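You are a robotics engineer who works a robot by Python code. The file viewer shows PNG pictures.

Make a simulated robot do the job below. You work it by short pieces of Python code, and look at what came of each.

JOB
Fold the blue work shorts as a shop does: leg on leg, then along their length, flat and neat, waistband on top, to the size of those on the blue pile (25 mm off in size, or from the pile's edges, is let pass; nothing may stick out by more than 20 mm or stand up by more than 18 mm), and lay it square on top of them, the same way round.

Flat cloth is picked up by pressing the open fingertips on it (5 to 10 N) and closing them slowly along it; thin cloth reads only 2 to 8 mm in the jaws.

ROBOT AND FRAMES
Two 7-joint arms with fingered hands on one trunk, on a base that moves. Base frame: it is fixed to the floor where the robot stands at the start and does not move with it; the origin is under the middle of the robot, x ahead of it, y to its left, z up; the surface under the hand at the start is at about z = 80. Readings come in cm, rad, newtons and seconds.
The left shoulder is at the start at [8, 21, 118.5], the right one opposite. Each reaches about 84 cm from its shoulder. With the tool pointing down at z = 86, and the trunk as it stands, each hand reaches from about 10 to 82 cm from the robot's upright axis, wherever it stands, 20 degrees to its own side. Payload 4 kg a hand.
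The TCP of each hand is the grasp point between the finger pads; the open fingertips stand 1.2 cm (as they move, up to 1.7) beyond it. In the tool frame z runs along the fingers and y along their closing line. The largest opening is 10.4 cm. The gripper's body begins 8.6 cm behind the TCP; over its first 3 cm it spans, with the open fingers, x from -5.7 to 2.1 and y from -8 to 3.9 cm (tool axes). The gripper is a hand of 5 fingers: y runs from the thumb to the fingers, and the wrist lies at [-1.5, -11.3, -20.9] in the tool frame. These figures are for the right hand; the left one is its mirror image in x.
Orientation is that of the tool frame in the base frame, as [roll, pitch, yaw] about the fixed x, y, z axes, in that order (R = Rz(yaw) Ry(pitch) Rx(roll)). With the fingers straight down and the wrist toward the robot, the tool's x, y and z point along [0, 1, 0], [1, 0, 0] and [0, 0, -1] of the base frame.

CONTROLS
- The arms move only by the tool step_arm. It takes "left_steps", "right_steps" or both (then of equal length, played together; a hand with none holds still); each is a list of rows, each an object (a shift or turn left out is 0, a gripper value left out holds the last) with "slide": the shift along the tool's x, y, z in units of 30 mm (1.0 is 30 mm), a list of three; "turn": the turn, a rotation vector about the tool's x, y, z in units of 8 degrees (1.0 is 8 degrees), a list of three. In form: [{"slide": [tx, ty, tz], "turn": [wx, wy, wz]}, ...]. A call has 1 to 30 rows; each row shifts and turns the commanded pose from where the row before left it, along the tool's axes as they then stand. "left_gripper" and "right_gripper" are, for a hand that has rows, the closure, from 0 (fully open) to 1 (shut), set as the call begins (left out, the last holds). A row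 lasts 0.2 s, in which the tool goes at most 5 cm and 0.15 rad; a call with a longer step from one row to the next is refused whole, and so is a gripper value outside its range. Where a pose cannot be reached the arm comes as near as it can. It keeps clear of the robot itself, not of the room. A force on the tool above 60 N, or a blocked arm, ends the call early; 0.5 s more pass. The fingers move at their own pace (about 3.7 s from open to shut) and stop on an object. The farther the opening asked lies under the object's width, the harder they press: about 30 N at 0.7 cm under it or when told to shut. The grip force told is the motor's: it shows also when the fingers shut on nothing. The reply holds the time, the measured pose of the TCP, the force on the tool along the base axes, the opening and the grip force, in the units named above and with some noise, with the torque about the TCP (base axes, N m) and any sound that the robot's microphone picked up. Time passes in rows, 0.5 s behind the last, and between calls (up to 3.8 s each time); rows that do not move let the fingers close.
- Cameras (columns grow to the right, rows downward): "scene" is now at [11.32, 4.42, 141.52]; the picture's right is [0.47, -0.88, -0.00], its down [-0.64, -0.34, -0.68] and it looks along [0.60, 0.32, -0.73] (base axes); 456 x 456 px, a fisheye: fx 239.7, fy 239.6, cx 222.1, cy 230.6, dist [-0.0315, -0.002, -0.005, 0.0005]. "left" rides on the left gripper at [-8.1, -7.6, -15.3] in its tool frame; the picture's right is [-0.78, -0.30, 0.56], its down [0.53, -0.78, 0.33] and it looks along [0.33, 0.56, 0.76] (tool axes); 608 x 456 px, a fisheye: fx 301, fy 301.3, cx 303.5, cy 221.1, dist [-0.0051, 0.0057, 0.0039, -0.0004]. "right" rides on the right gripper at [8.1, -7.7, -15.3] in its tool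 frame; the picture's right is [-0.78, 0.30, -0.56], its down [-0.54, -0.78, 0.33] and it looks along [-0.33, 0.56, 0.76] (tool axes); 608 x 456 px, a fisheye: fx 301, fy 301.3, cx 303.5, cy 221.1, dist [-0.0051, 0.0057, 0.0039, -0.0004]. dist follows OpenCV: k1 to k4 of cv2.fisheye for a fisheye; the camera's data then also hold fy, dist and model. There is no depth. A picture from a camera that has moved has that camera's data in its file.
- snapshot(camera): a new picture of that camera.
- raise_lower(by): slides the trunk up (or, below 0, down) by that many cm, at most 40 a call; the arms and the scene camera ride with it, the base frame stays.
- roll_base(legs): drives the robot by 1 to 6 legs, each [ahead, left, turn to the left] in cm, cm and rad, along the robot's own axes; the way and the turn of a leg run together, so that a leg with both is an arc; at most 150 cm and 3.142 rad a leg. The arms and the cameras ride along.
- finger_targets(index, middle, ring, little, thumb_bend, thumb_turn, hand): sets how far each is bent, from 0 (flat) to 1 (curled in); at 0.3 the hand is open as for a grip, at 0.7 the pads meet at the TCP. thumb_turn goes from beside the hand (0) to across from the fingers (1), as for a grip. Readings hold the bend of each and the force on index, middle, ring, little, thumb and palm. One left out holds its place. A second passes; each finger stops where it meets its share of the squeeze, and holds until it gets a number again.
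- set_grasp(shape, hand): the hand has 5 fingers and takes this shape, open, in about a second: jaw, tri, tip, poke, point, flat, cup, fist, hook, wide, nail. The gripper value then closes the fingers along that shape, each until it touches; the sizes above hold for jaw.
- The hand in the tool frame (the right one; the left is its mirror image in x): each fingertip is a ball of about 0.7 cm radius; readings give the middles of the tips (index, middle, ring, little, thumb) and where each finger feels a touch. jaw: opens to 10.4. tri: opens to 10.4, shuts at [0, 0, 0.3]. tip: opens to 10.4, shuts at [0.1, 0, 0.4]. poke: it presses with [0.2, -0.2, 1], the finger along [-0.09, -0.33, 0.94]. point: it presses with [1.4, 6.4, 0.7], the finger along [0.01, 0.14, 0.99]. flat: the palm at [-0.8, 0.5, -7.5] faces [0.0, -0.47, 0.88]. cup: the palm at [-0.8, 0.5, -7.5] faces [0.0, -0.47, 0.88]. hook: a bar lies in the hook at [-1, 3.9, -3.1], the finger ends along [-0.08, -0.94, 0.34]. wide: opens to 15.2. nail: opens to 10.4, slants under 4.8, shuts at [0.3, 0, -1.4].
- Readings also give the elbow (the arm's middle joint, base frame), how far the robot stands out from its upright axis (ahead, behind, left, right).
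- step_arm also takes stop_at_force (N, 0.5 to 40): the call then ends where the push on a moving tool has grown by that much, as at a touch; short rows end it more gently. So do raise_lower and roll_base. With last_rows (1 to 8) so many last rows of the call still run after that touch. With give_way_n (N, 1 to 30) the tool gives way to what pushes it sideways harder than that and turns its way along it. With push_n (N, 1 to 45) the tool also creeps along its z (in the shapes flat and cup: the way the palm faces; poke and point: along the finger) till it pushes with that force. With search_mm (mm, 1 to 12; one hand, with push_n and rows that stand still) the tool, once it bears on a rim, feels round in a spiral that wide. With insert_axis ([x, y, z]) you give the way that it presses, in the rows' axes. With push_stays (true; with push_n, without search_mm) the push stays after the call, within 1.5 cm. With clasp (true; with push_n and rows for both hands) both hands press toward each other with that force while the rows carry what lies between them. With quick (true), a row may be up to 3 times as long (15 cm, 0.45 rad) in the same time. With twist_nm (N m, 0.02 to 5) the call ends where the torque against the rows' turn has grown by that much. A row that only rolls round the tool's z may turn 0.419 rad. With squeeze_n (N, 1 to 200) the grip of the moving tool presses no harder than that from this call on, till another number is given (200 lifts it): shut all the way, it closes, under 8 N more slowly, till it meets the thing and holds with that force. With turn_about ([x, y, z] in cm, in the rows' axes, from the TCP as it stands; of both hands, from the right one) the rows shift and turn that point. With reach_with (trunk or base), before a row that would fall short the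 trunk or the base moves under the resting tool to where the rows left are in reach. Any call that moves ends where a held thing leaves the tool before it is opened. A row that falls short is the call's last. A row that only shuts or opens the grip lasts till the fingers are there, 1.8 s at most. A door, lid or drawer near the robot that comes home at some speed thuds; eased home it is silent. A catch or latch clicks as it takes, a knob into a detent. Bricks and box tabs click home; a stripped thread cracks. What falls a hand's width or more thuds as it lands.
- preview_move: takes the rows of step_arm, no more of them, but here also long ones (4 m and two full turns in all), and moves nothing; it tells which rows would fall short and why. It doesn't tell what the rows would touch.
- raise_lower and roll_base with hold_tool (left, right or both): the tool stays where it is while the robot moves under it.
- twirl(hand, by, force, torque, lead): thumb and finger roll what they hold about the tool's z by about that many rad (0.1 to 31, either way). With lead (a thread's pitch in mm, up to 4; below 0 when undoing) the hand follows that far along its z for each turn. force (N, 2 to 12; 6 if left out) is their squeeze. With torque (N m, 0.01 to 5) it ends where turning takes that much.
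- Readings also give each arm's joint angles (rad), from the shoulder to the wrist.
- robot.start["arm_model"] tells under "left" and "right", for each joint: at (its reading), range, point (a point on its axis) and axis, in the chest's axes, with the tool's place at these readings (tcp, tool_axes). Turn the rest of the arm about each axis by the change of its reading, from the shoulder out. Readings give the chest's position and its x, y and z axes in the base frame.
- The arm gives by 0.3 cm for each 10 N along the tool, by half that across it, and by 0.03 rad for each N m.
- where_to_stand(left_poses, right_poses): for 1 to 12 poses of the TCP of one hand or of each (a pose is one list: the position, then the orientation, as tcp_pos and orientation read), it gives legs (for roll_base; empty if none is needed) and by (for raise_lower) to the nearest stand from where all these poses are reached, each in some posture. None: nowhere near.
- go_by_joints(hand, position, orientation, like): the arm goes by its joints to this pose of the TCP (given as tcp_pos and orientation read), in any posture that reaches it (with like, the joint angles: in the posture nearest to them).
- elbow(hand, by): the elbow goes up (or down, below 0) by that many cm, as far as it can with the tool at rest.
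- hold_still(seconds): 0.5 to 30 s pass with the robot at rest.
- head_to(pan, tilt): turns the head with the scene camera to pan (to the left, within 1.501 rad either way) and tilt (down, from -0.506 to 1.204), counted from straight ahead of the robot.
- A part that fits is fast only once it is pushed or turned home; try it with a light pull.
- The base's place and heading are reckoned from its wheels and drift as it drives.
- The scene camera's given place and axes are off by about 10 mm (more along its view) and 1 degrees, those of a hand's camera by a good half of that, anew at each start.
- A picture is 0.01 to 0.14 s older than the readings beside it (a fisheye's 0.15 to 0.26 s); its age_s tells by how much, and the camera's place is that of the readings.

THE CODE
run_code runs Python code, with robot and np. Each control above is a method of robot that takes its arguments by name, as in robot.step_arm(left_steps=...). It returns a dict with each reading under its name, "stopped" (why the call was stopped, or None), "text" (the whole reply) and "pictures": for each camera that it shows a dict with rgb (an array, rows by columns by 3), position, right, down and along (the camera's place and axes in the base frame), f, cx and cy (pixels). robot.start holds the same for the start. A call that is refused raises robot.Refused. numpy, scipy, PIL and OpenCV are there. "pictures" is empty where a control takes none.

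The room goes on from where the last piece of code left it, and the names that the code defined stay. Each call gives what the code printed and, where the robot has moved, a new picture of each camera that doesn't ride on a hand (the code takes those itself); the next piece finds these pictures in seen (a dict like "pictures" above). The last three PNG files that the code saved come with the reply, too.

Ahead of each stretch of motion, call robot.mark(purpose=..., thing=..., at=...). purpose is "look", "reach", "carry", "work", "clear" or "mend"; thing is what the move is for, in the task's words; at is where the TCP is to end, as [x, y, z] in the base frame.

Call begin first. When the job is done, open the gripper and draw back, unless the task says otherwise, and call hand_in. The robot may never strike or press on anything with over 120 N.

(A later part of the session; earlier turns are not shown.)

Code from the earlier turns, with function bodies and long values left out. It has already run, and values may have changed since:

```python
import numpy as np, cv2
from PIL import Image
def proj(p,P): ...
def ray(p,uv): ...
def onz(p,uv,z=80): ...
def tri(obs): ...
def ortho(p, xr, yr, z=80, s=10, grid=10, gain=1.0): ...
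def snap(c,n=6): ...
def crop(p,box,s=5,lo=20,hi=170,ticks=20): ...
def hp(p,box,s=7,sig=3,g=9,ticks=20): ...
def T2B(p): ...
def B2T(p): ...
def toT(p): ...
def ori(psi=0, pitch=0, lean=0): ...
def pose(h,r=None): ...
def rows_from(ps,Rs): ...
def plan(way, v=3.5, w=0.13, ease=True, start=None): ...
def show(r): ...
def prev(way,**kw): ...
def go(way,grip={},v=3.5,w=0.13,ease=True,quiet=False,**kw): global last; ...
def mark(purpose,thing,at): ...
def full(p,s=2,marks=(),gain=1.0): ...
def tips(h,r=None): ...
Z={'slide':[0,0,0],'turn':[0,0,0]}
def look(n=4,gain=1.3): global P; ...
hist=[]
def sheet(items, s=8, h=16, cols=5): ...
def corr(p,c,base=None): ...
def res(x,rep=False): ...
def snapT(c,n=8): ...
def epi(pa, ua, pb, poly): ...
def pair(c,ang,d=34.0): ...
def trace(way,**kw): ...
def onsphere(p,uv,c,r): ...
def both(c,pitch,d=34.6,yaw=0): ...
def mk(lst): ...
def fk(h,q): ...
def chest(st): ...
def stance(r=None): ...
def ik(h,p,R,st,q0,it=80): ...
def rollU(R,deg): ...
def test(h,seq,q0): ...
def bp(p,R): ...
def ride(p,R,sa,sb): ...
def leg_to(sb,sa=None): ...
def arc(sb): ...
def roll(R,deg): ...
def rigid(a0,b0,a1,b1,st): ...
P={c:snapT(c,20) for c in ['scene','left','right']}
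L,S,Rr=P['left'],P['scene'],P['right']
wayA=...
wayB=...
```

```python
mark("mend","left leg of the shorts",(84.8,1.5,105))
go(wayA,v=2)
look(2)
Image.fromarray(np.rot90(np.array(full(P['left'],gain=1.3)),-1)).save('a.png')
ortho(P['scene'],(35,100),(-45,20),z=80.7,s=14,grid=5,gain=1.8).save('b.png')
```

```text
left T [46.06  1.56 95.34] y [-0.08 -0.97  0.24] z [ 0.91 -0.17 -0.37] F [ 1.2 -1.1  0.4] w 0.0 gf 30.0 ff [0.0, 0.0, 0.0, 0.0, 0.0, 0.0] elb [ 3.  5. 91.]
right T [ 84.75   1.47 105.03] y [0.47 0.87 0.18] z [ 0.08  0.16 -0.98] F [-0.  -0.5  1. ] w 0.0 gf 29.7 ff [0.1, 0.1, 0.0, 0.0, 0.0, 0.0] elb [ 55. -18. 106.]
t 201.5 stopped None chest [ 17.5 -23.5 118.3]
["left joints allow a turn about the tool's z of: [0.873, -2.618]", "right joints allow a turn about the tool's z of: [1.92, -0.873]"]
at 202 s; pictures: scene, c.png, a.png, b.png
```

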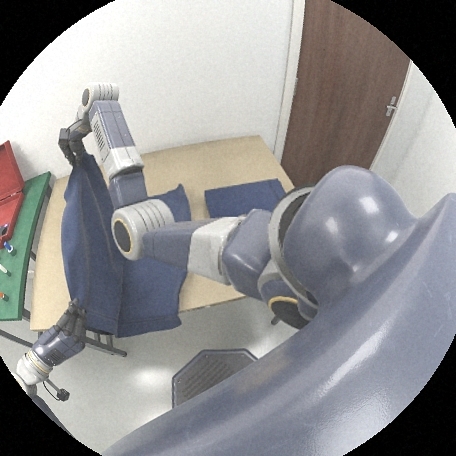

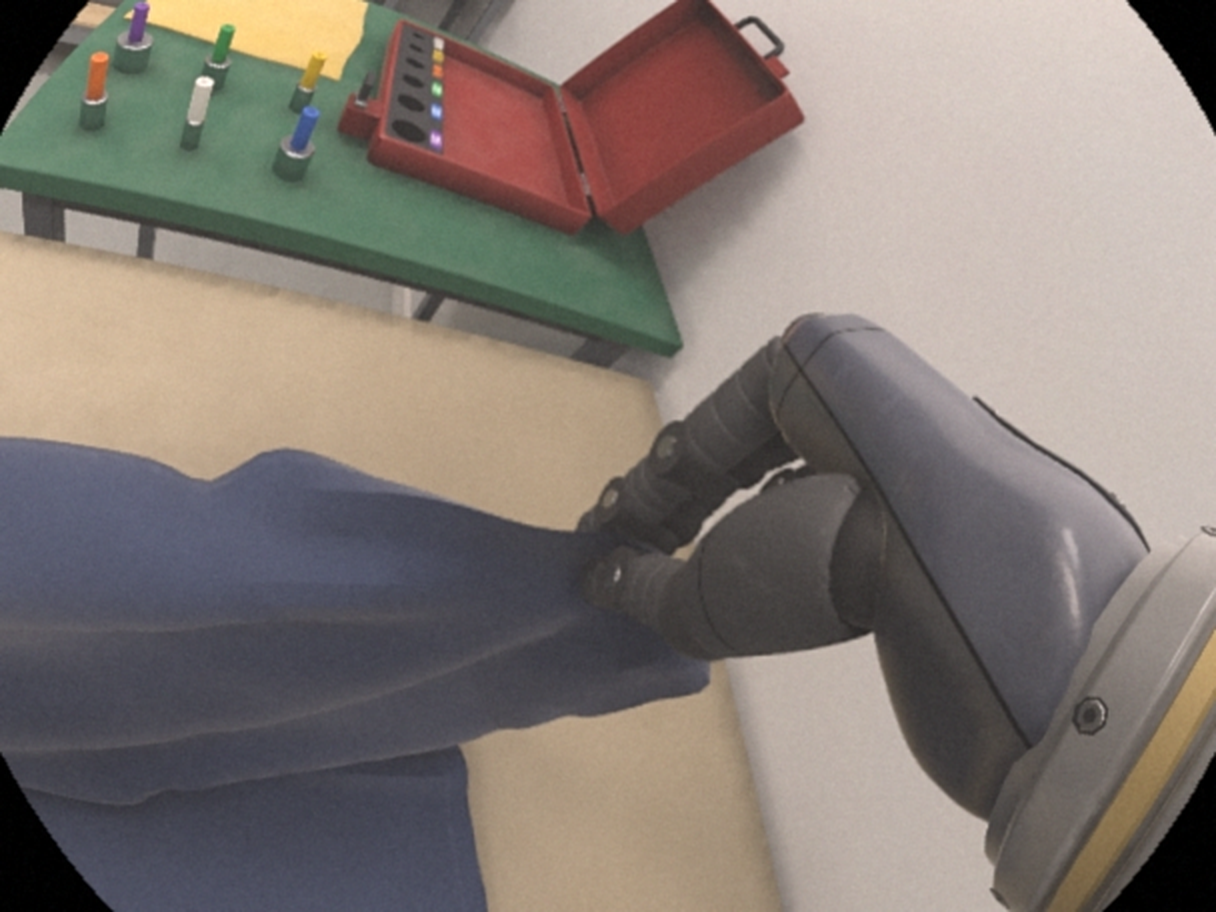

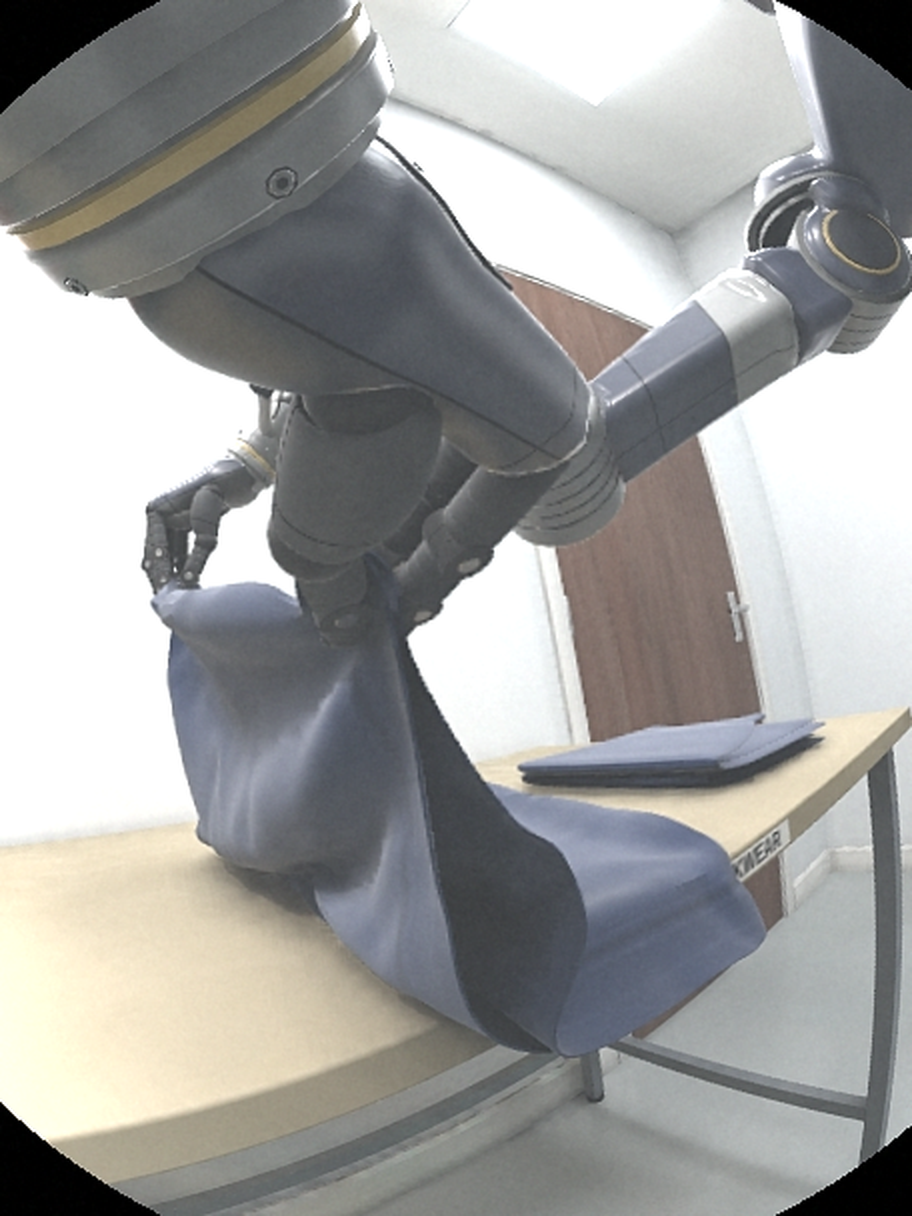

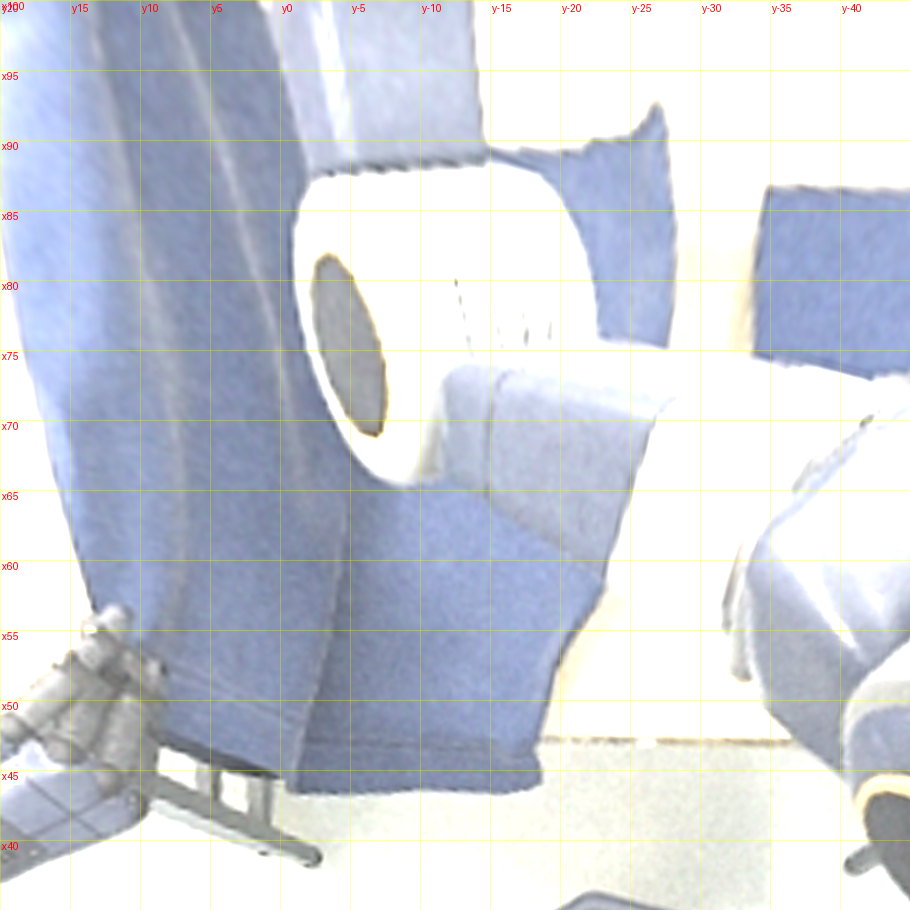

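```python
way={'left':[((46,-6,90.8),roll(ori(-10,70),100)),((45.9,-12.3,85.5),roll(ori(-10,70),122)),((45.8,-15.6,83.8),roll(ori(-10,70),132))],
     'right':[((84.7,-10,96.5),ori(70,18)),((84.5,-21,86.7),ori(82,26)),((84.3,-25.8,83.8),ori(88,30))]}
mark("work","left leg of the shorts",(84.3,-25.8,83.8))
go(way,v=2.2)
look(4)
Image.fromarray(np.rot90(np.array(full(P['left'],gain=1.3)),-2)).save('a.png')
ortho(P['scene'],(35,100),(-45,20),z=81.2,s=14,grid=5,gain=1.8).save('b.png')
```

```text
left T [ 45.87 -15.66  83.75] y [-0.35 -0.69 -0.63] z [ 0.93 -0.16 -0.34] F [ 2.4  0.3 -0.9] w 0.0 gf 29.5 ff [0.1, 0.0, 0.0, 0.1, 0.0, 0.0] elb [ 5.  8. 91.]
right T [ 84.44 -25.88  83.91] y [0.03 0.87 0.5 ] z [ 0.02  0.5  -0.87] F [2.3 1.5 2.3] w 0.0 gf 30.1 ff [0.1, 0.1, 0.0, 0.1, 0.0, 0.1] elb [ 57. -35.  98.]
t 207.2 stopped None chest [ 17.5 -23.6 118.3]
["left joints allow a turn about the tool's z of: [0.175, -3.316]", "right joints allow a turn about the tool's z of: [4.189, -0.524]"]
at 207 s; pictures: scene, c.png, a.png, b.png
```

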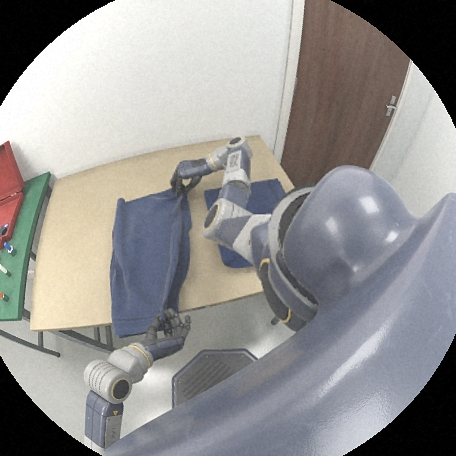

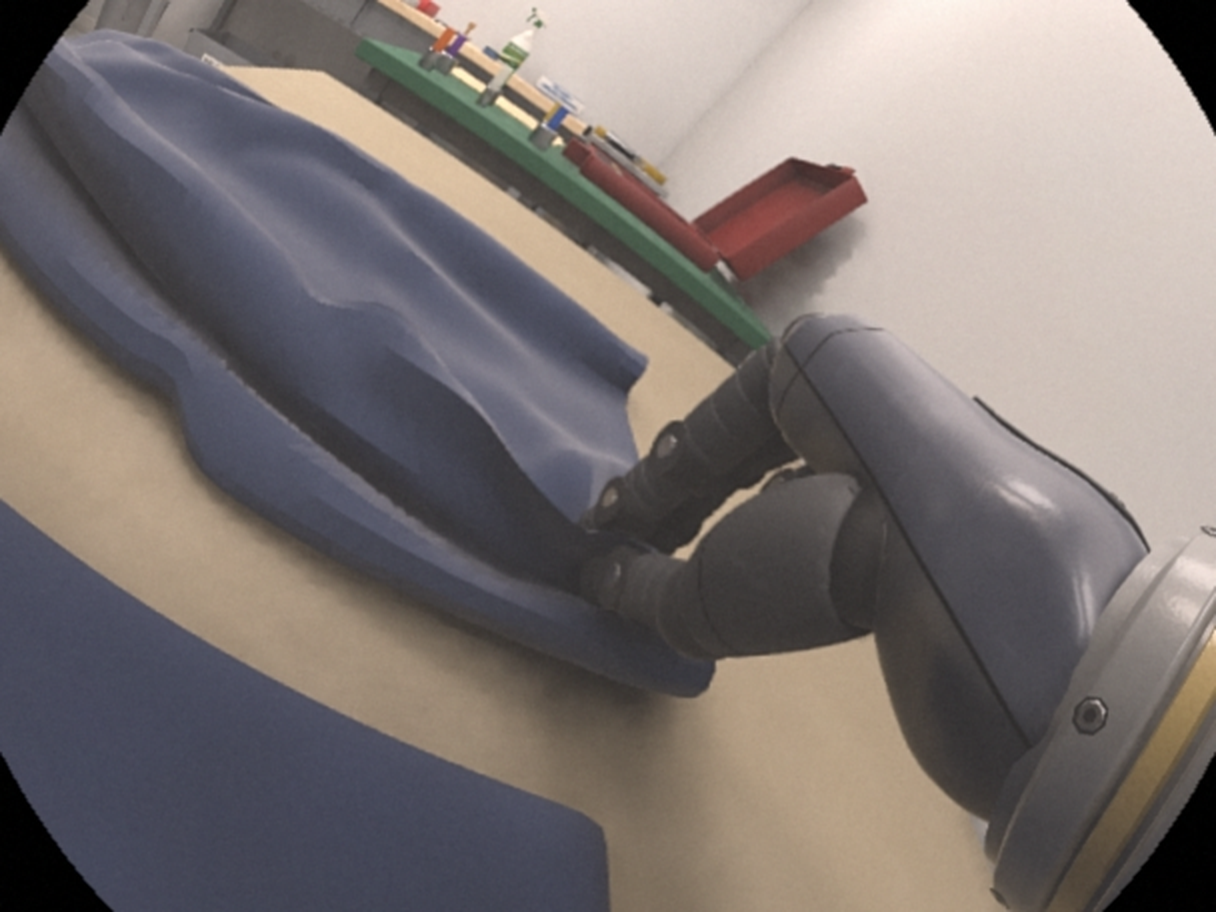

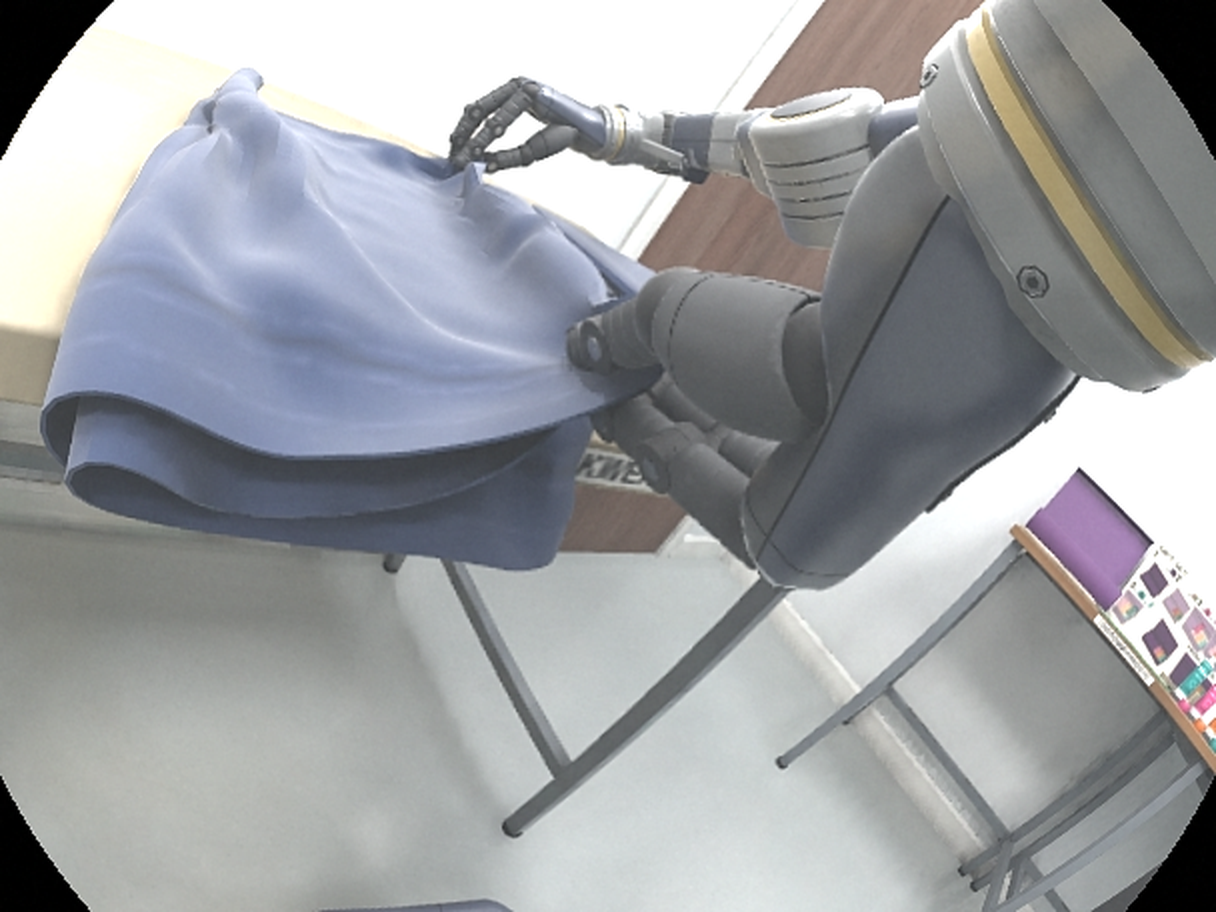

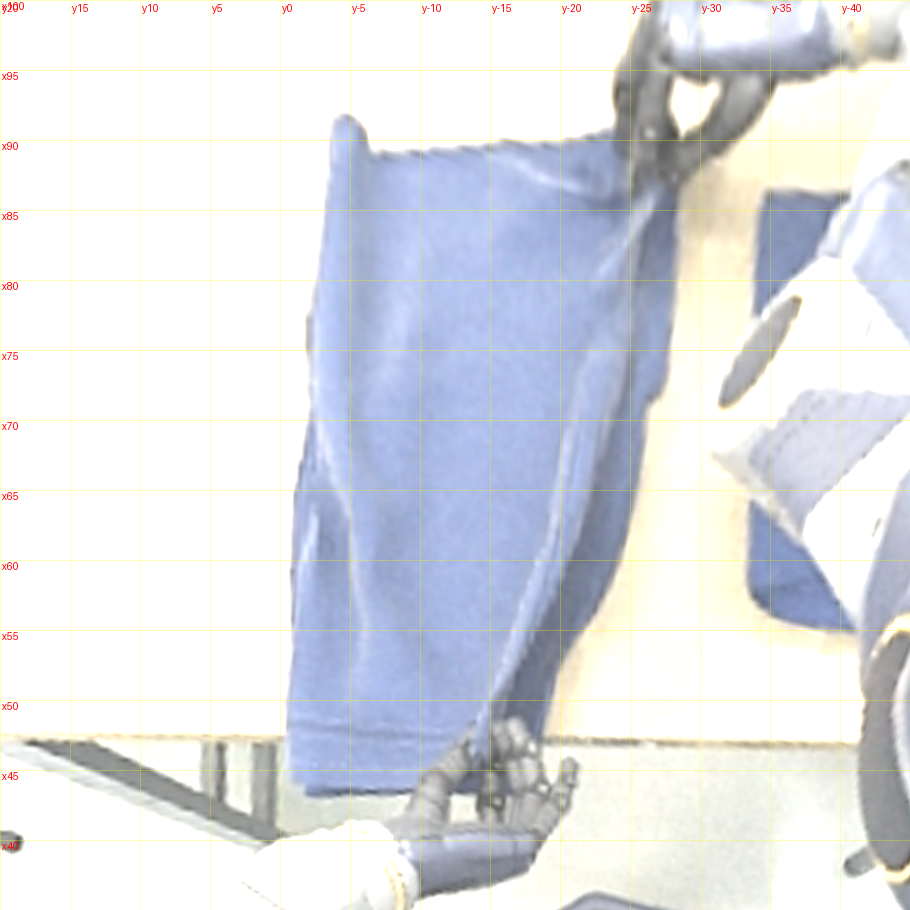

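```python
mark("clear","left leg of the shorts",(83,-30,92))
last=robot.step_arm(right_steps=[Z]*3,right_gripper=0.72)
go({'right':[((84.3,-28.8,84.3),ori(88,26)),((84,-31,87),ori(88,20)),((82,-30,93),ori(84,10))]},v=1.5)
look(4)
Image.fromarray(np.rot90(np.array(full(P['left'],gain=1.3)),-2)).save('a.png')
ortho(P['scene'],(35,100),(-45,20),z=81.2,s=14,grid=5,gain=1.8).save('b.png')
```

```text
left T [ 45.88 -15.68  83.77] y [-0.35 -0.69 -0.63] z [ 0.93 -0.16 -0.34] F [ 2.   0.3 -1.4] w 0.0 gf 30.1 ff [0.0, 0.0, 0.0, 0.0, 0.0, 0.0] elb [ 5.  8. 91.]
right T [ 82.02 -30.02  92.93] y [0.1  0.98 0.18] z [ 0.02  0.17 -0.98] F [-0.5  0.5  0. ] w 2.94 gf 0.1 ff [0.0, 0.0, 0.0, 0.1, 0.0, 0.0] elb [ 57. -36.  98.]
t 211.1 stopped None chest [ 17.5 -23.6 118.3]
["right joints allow a turn about the tool's z of: [4.538, -1.745]"]
at 211 s; pictures: scene, c.png, a.png, b.png
```

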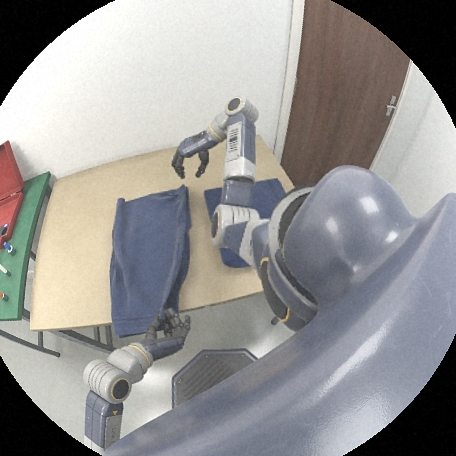

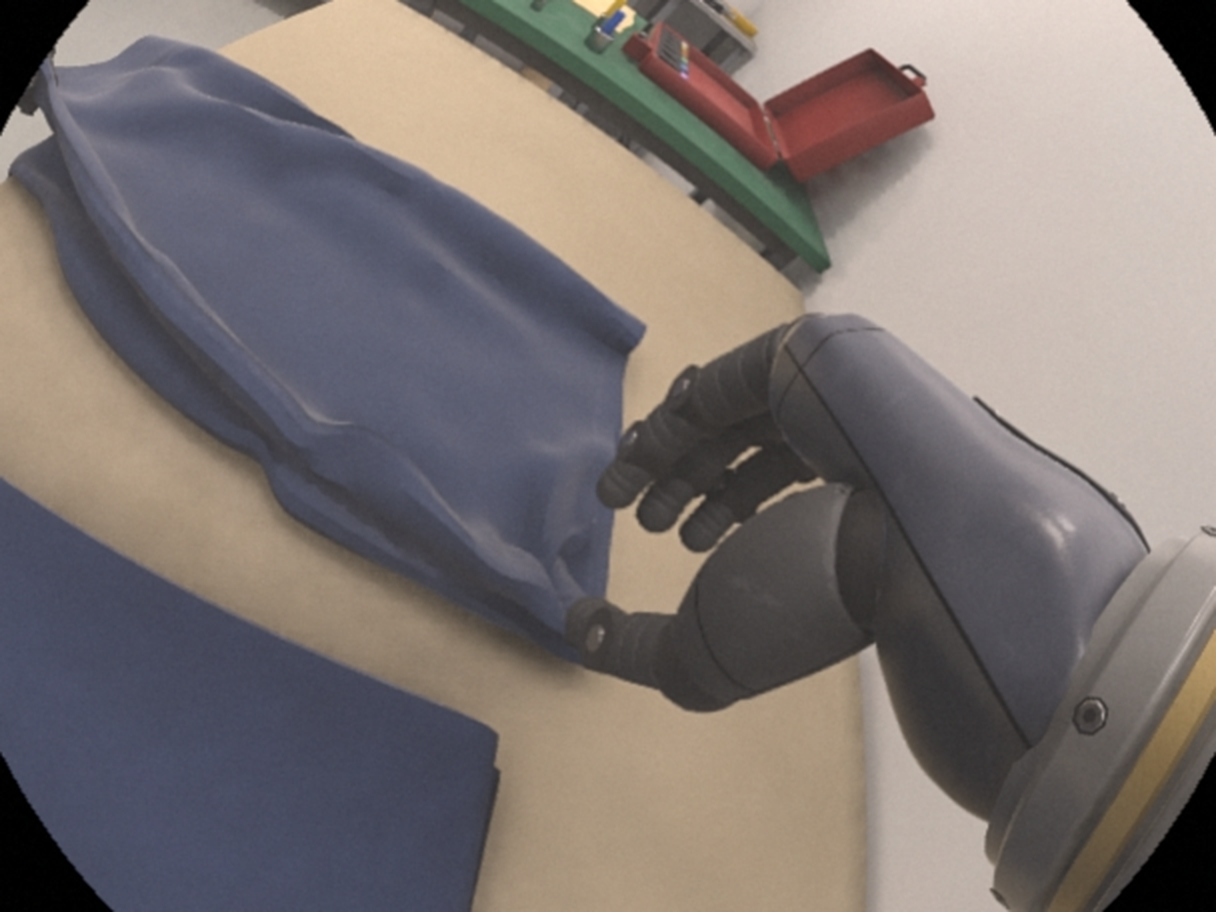

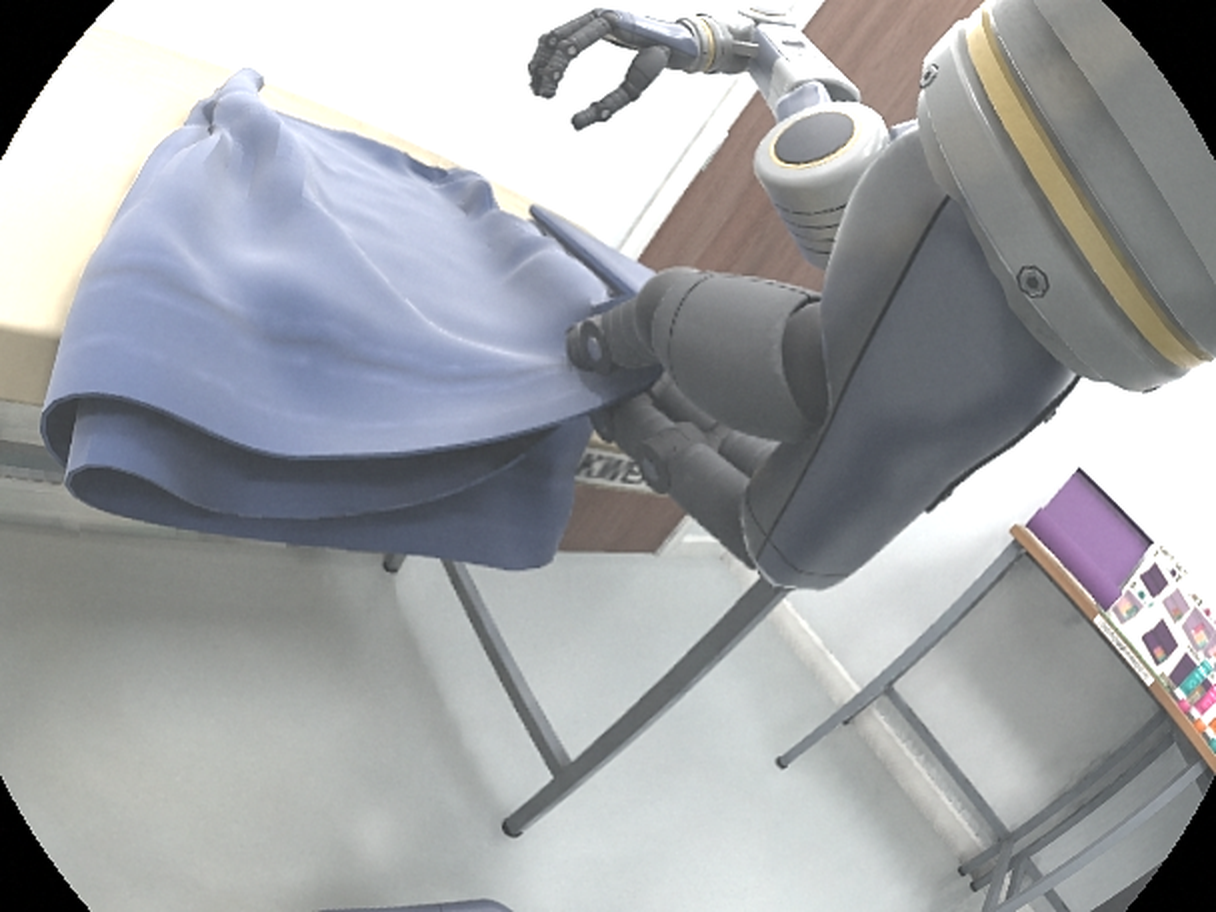

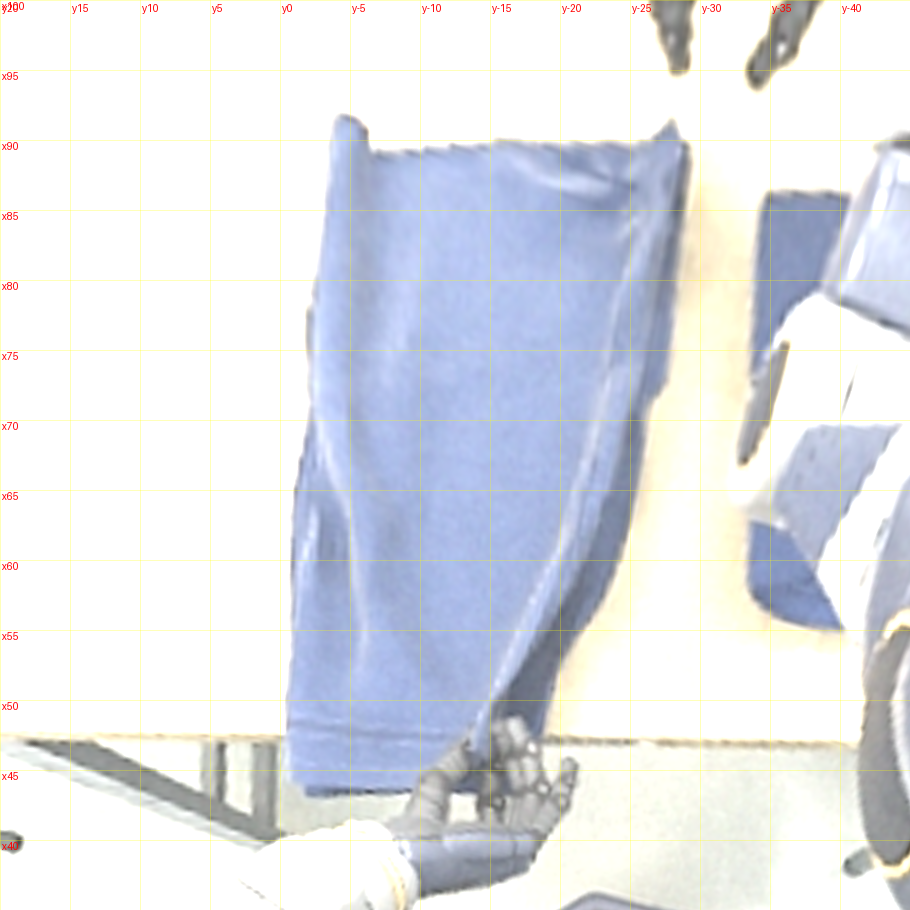

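```python
mark("work","left waistband corner",(45.5,-17,82.8))
go({'left':[((45.5,-17,82.8),roll(ori(-10,70),134))]},v=1,quiet=True)
mark("clear","left waistband corner",(39,-17,86))
last=robot.step_arm(left_steps=[Z]*3,left_gripper=0.75)
way={'left':[((41,-17.5,84),roll(ori(-10,70),132)),((39,-15,88),roll(ori(-14,68),110))]}
go(way,v=2)
look(8)
Image.fromarray(np.rot90(np.array(full(P['left'],gain=1.3)),-2)).save('a.png')
ortho(P['scene'],(35,100),(-45,20),z=81.2,s=14,grid=5,gain=1.8).save('b.png')
```

```text
left T [ 38.97 -15.04  88.07] y [-0.35 -0.88 -0.32] z [ 0.9  -0.22 -0.38] F [ 2.2 -0.  -0.4] w 2.69 gf 0.0 ff [0.0, 0.1, 0.0, 0.1, 0.0, 0.0] elb [-1. 15. 98.]
right T [ 81.96 -29.98  92.97] y [0.1  0.98 0.18] z [ 0.02  0.17 -0.98] F [ 0.3 -0.6  0.5] w 2.94 gf 0.0 ff [0.0, 0.0, 0.1, 0.0, 0.0, 0.0] elb [ 57. -36.  98.]
t 215.7 stopped None chest [ 17.5 -23.6 118.3]
["left joints allow a turn about the tool's z of: [0.524, -0.349]"]
at 216 s; pictures: scene, c.png, a.png, b.png
```

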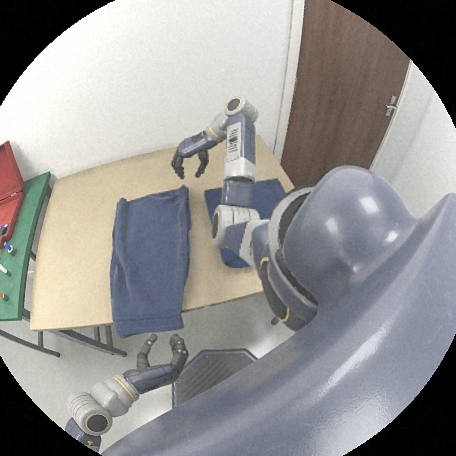

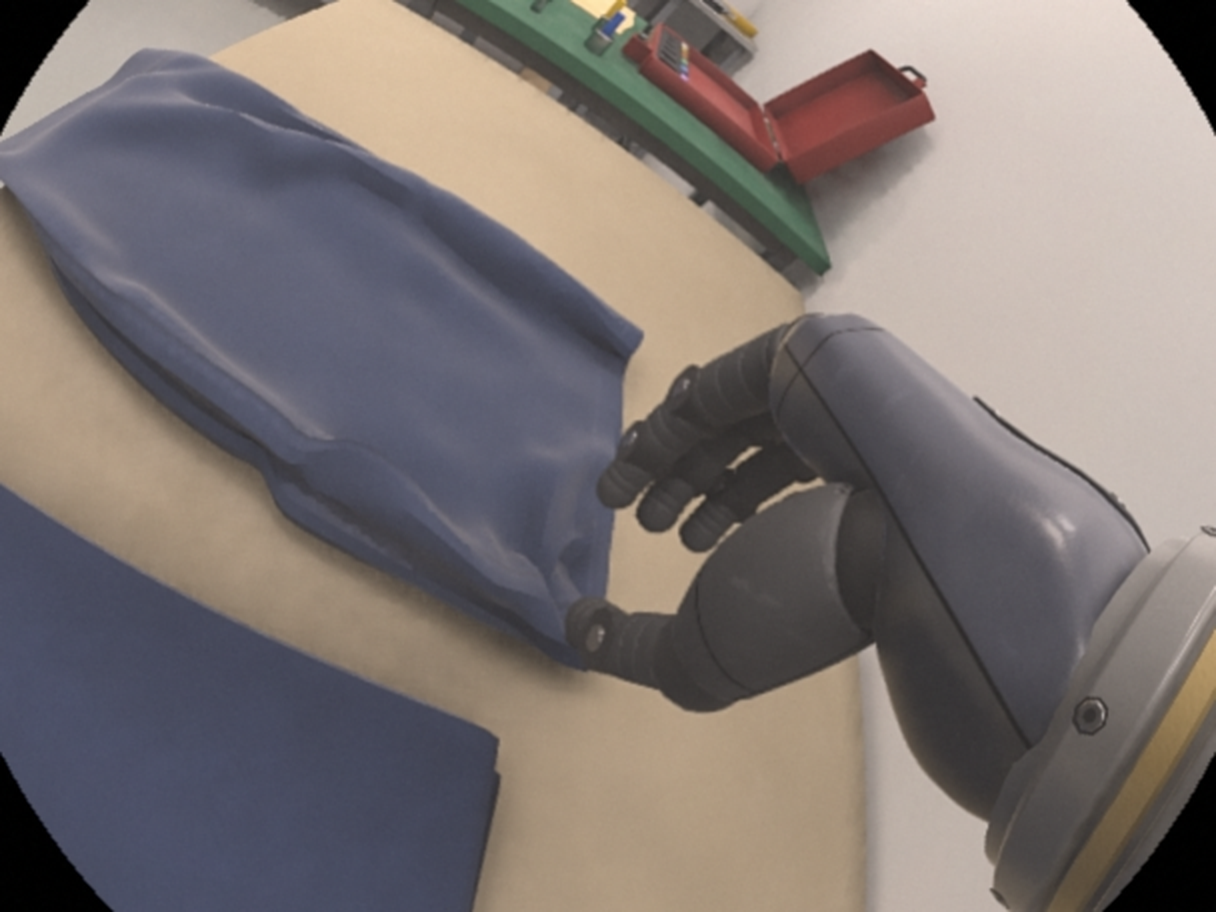

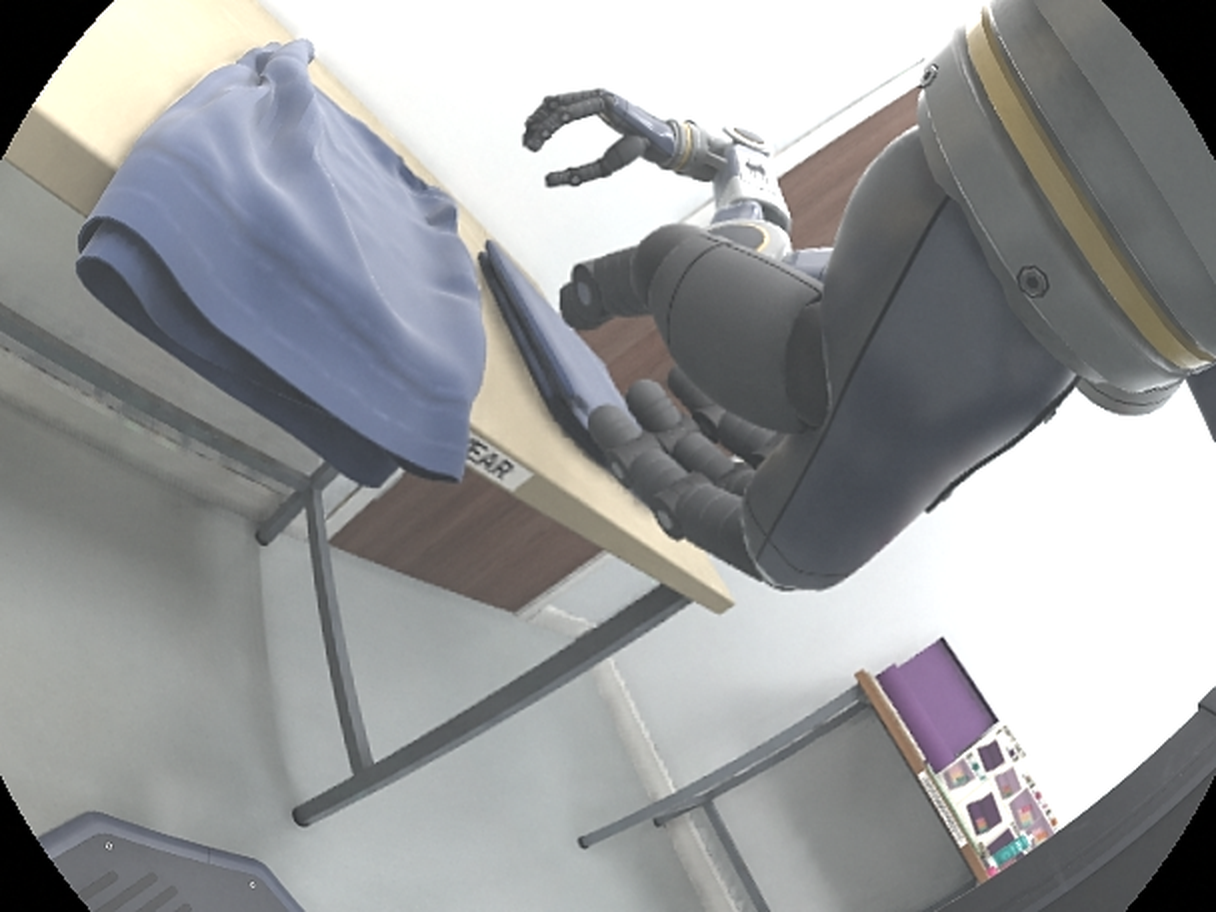

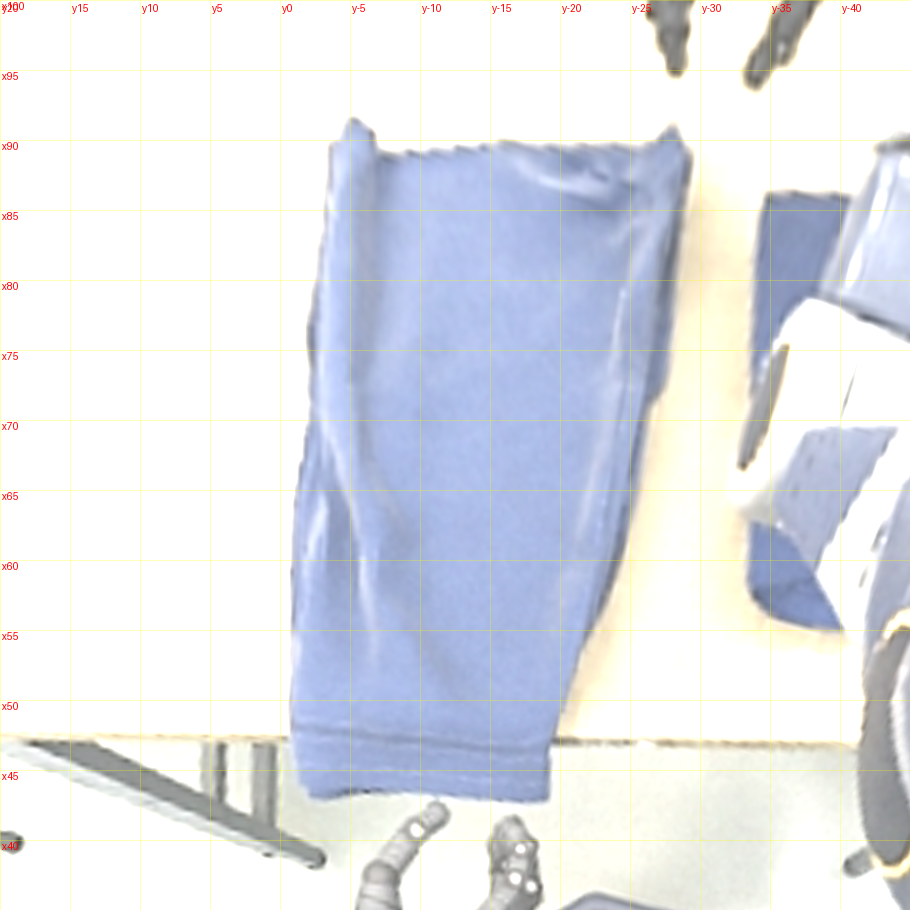

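```python
P={c:snapT(c,20) for c in ['scene','left','right']}; hist.append((P,last))
L,S,Rr=P['left'],P['scene'],P['right']
crop(Rr,(120,60,340,345),s=4,lo=50,hi=150).save('a.png')
Image.fromarray(np.rot90(np.array(crop(L,(350,280,560,450),s=6,lo=50,hi=210)),-2)).save('b.png')
crop(S,(105,175,200,260),s=11,lo=50,hi=140,ticks=10).save('c.png')
print('inner corner',tri([(Rr,(321,167)),(S,(122,198))]),tri([(Rr,(321,167)),(L,(453,435))]))
```

```text
inner corner (array([88.22807963, -6.41153088, 84.37656185]), [array([-0.8,  0.2]), array([-0.1, -0.3])]) (array([88.59775477, -5.82350184, 83.81625819]), [array([-1.1,  1.2]), array([-0.4,  1.1])])
at 216 s; pictures: a.png, b.png, c.png
```

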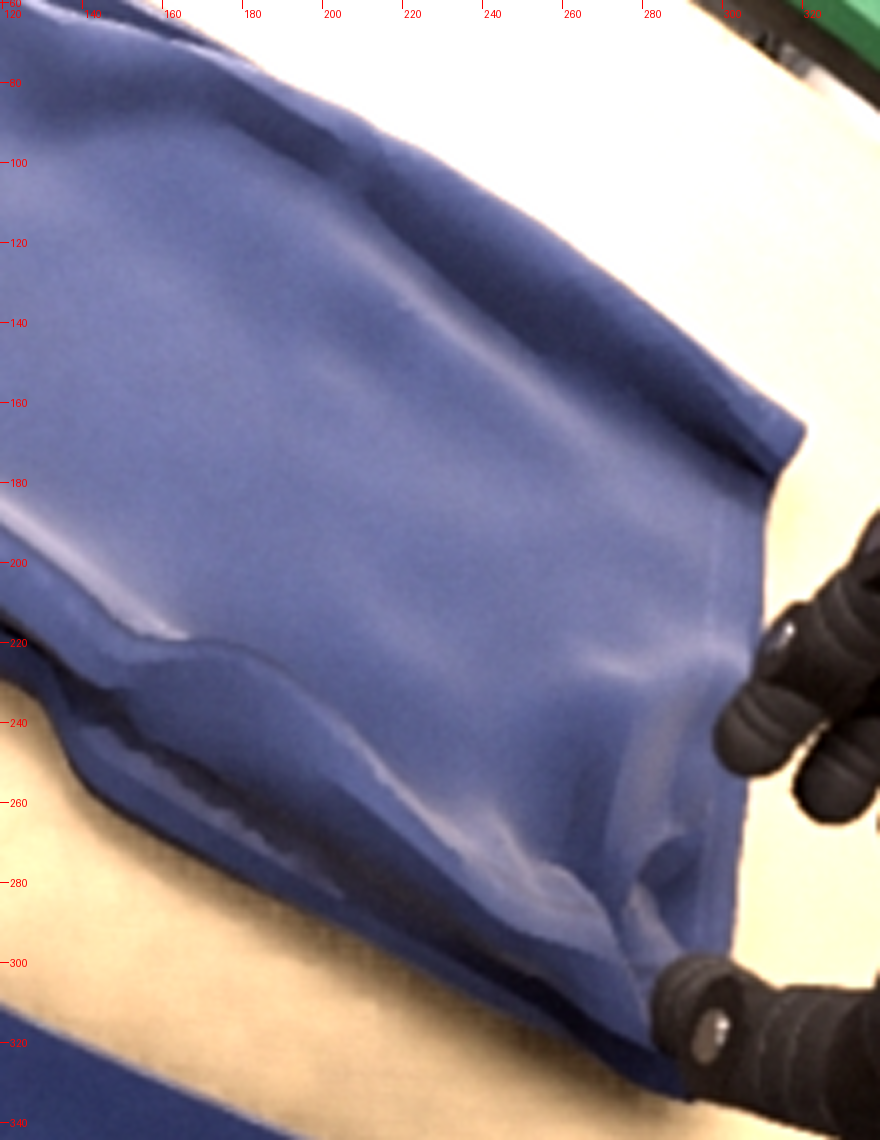

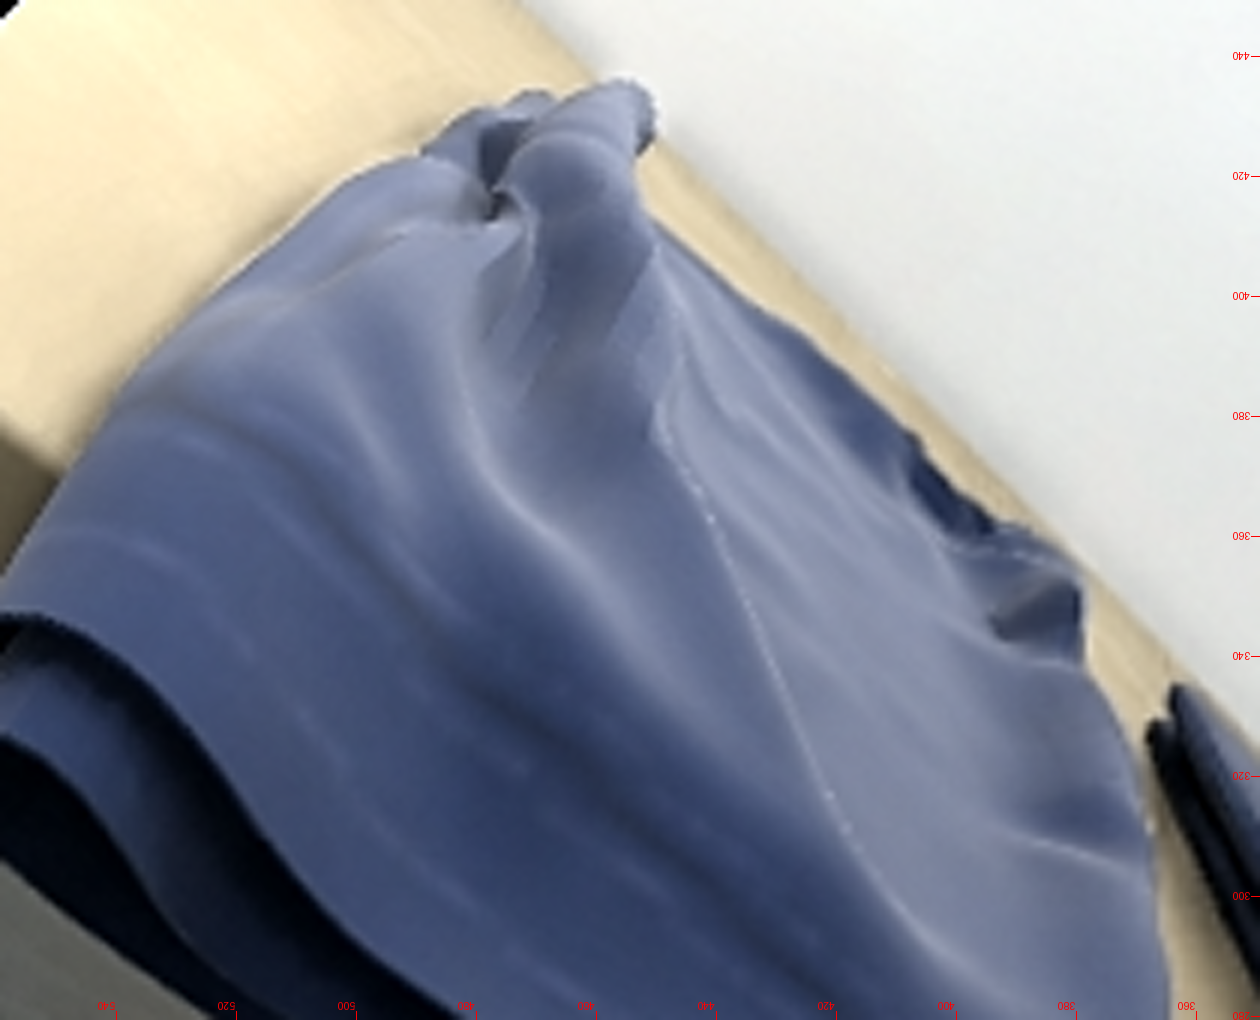

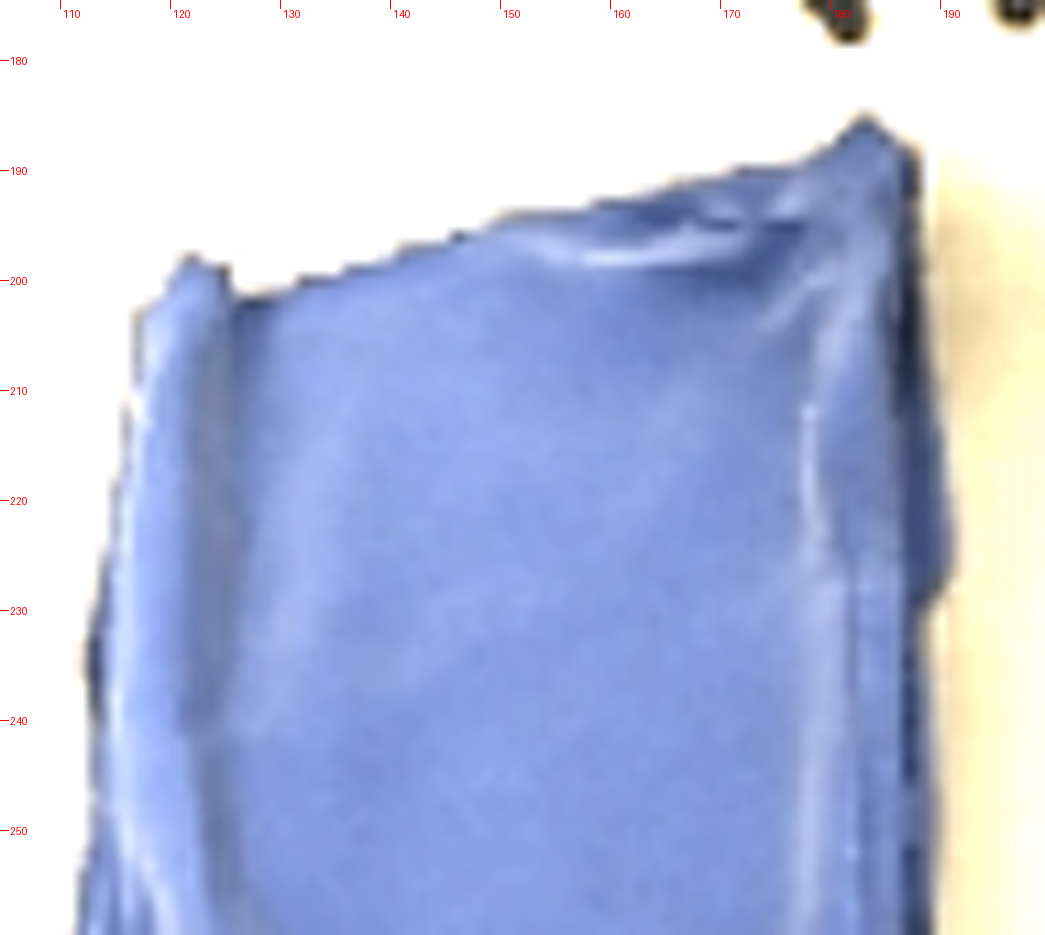

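```python
sB=(23.5,-4,0,118.3)
pl,Rl=ride((72,8,99),ori(-45,10),sB,stance()); pr,Rr_=ride((80,-29,94),ori(0,5),sB,stance())
print(np.round(pl,1),np.round(pr,1))
way={'left':[((43,-6,95),roll(ori(-14,55),50)),(pl,Rl)],'right':[((80,-31,94),ori(60,8)),(pr,Rr_)]}
prev(way)
test('left',[((88,-6,83),ori(-75,0),sB),((88,-2.5,82.5),ori(-75,25),sB)],robot.start['left_joint angles'])
test('right',[((88,-26,83),ori(-80,0),sB),((88,-26,83),ori(80,0),sB)],last['right_joint angles']);
```

```text
[52.7 11.8 99. ] [ 78.8 -15.7  94. ]
19 rows: every row is in reach
left fingertips at the last pose, as now bent (base frame): [[46.4, 30.5, 98.8], [46.2, 32.1, 98.8], [46.0, 33.7, 99.2], [45.6, 35.3, 100.4], [42.3, 30.5, 98.2]]
right fingertips at the last pose, as now bent (base frame): [[79.8, 17.1, 93.7], [81.1, 16.1, 93.7], [82.4, 15.1, 94.1], [83.6, 14.3, 95.5], [77.6, 13.1, 93.4]]
left [88 -6 83] (23.5, -4, 0, 118.3) err 0.0 0.00 q [-0.1  1.2 -0.9  0.4  1.4 -1.1 -1.1] elb [ 59.  17. 107.] wr(rob) [ 63.   9. -14.] cam(rob) [ 55.   3. -20.]
left [88. -2. 82.] (23.5, -4, 0, 118.3) err 0.0 0.00 q [ 0.1  1.  -0.5  0.5  1.5 -1.2 -1.6] elb [ 55.  20. 100.] wr(rob) [ 61.  20. -22.] cam(rob) [ 53.  12. -25.]
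right [ 88 -26  83] (23.5, -4, 0, 118.3) err 0.0 0.00 q [-0.4  1.1  0.7  0.6 -1.2 -1.5  1.5] elb [ 55. -15. 102.] wr(rob) [ 61. -11. -14.] cam(rob) [ 71. -13. -20.]
right [ 88 -26  83] (23.5, -4, 0, 118.3) err 0.0 0.00 q [ 0.2  1.2  0.4  0.2  0.3 -1.5 -1.7] elb [ 59. -29. 107.] wr(rob) [ 64. -33. -14.] cam(rob) [ 55. -28. -20.]
at 216 s; pictures: scene
```

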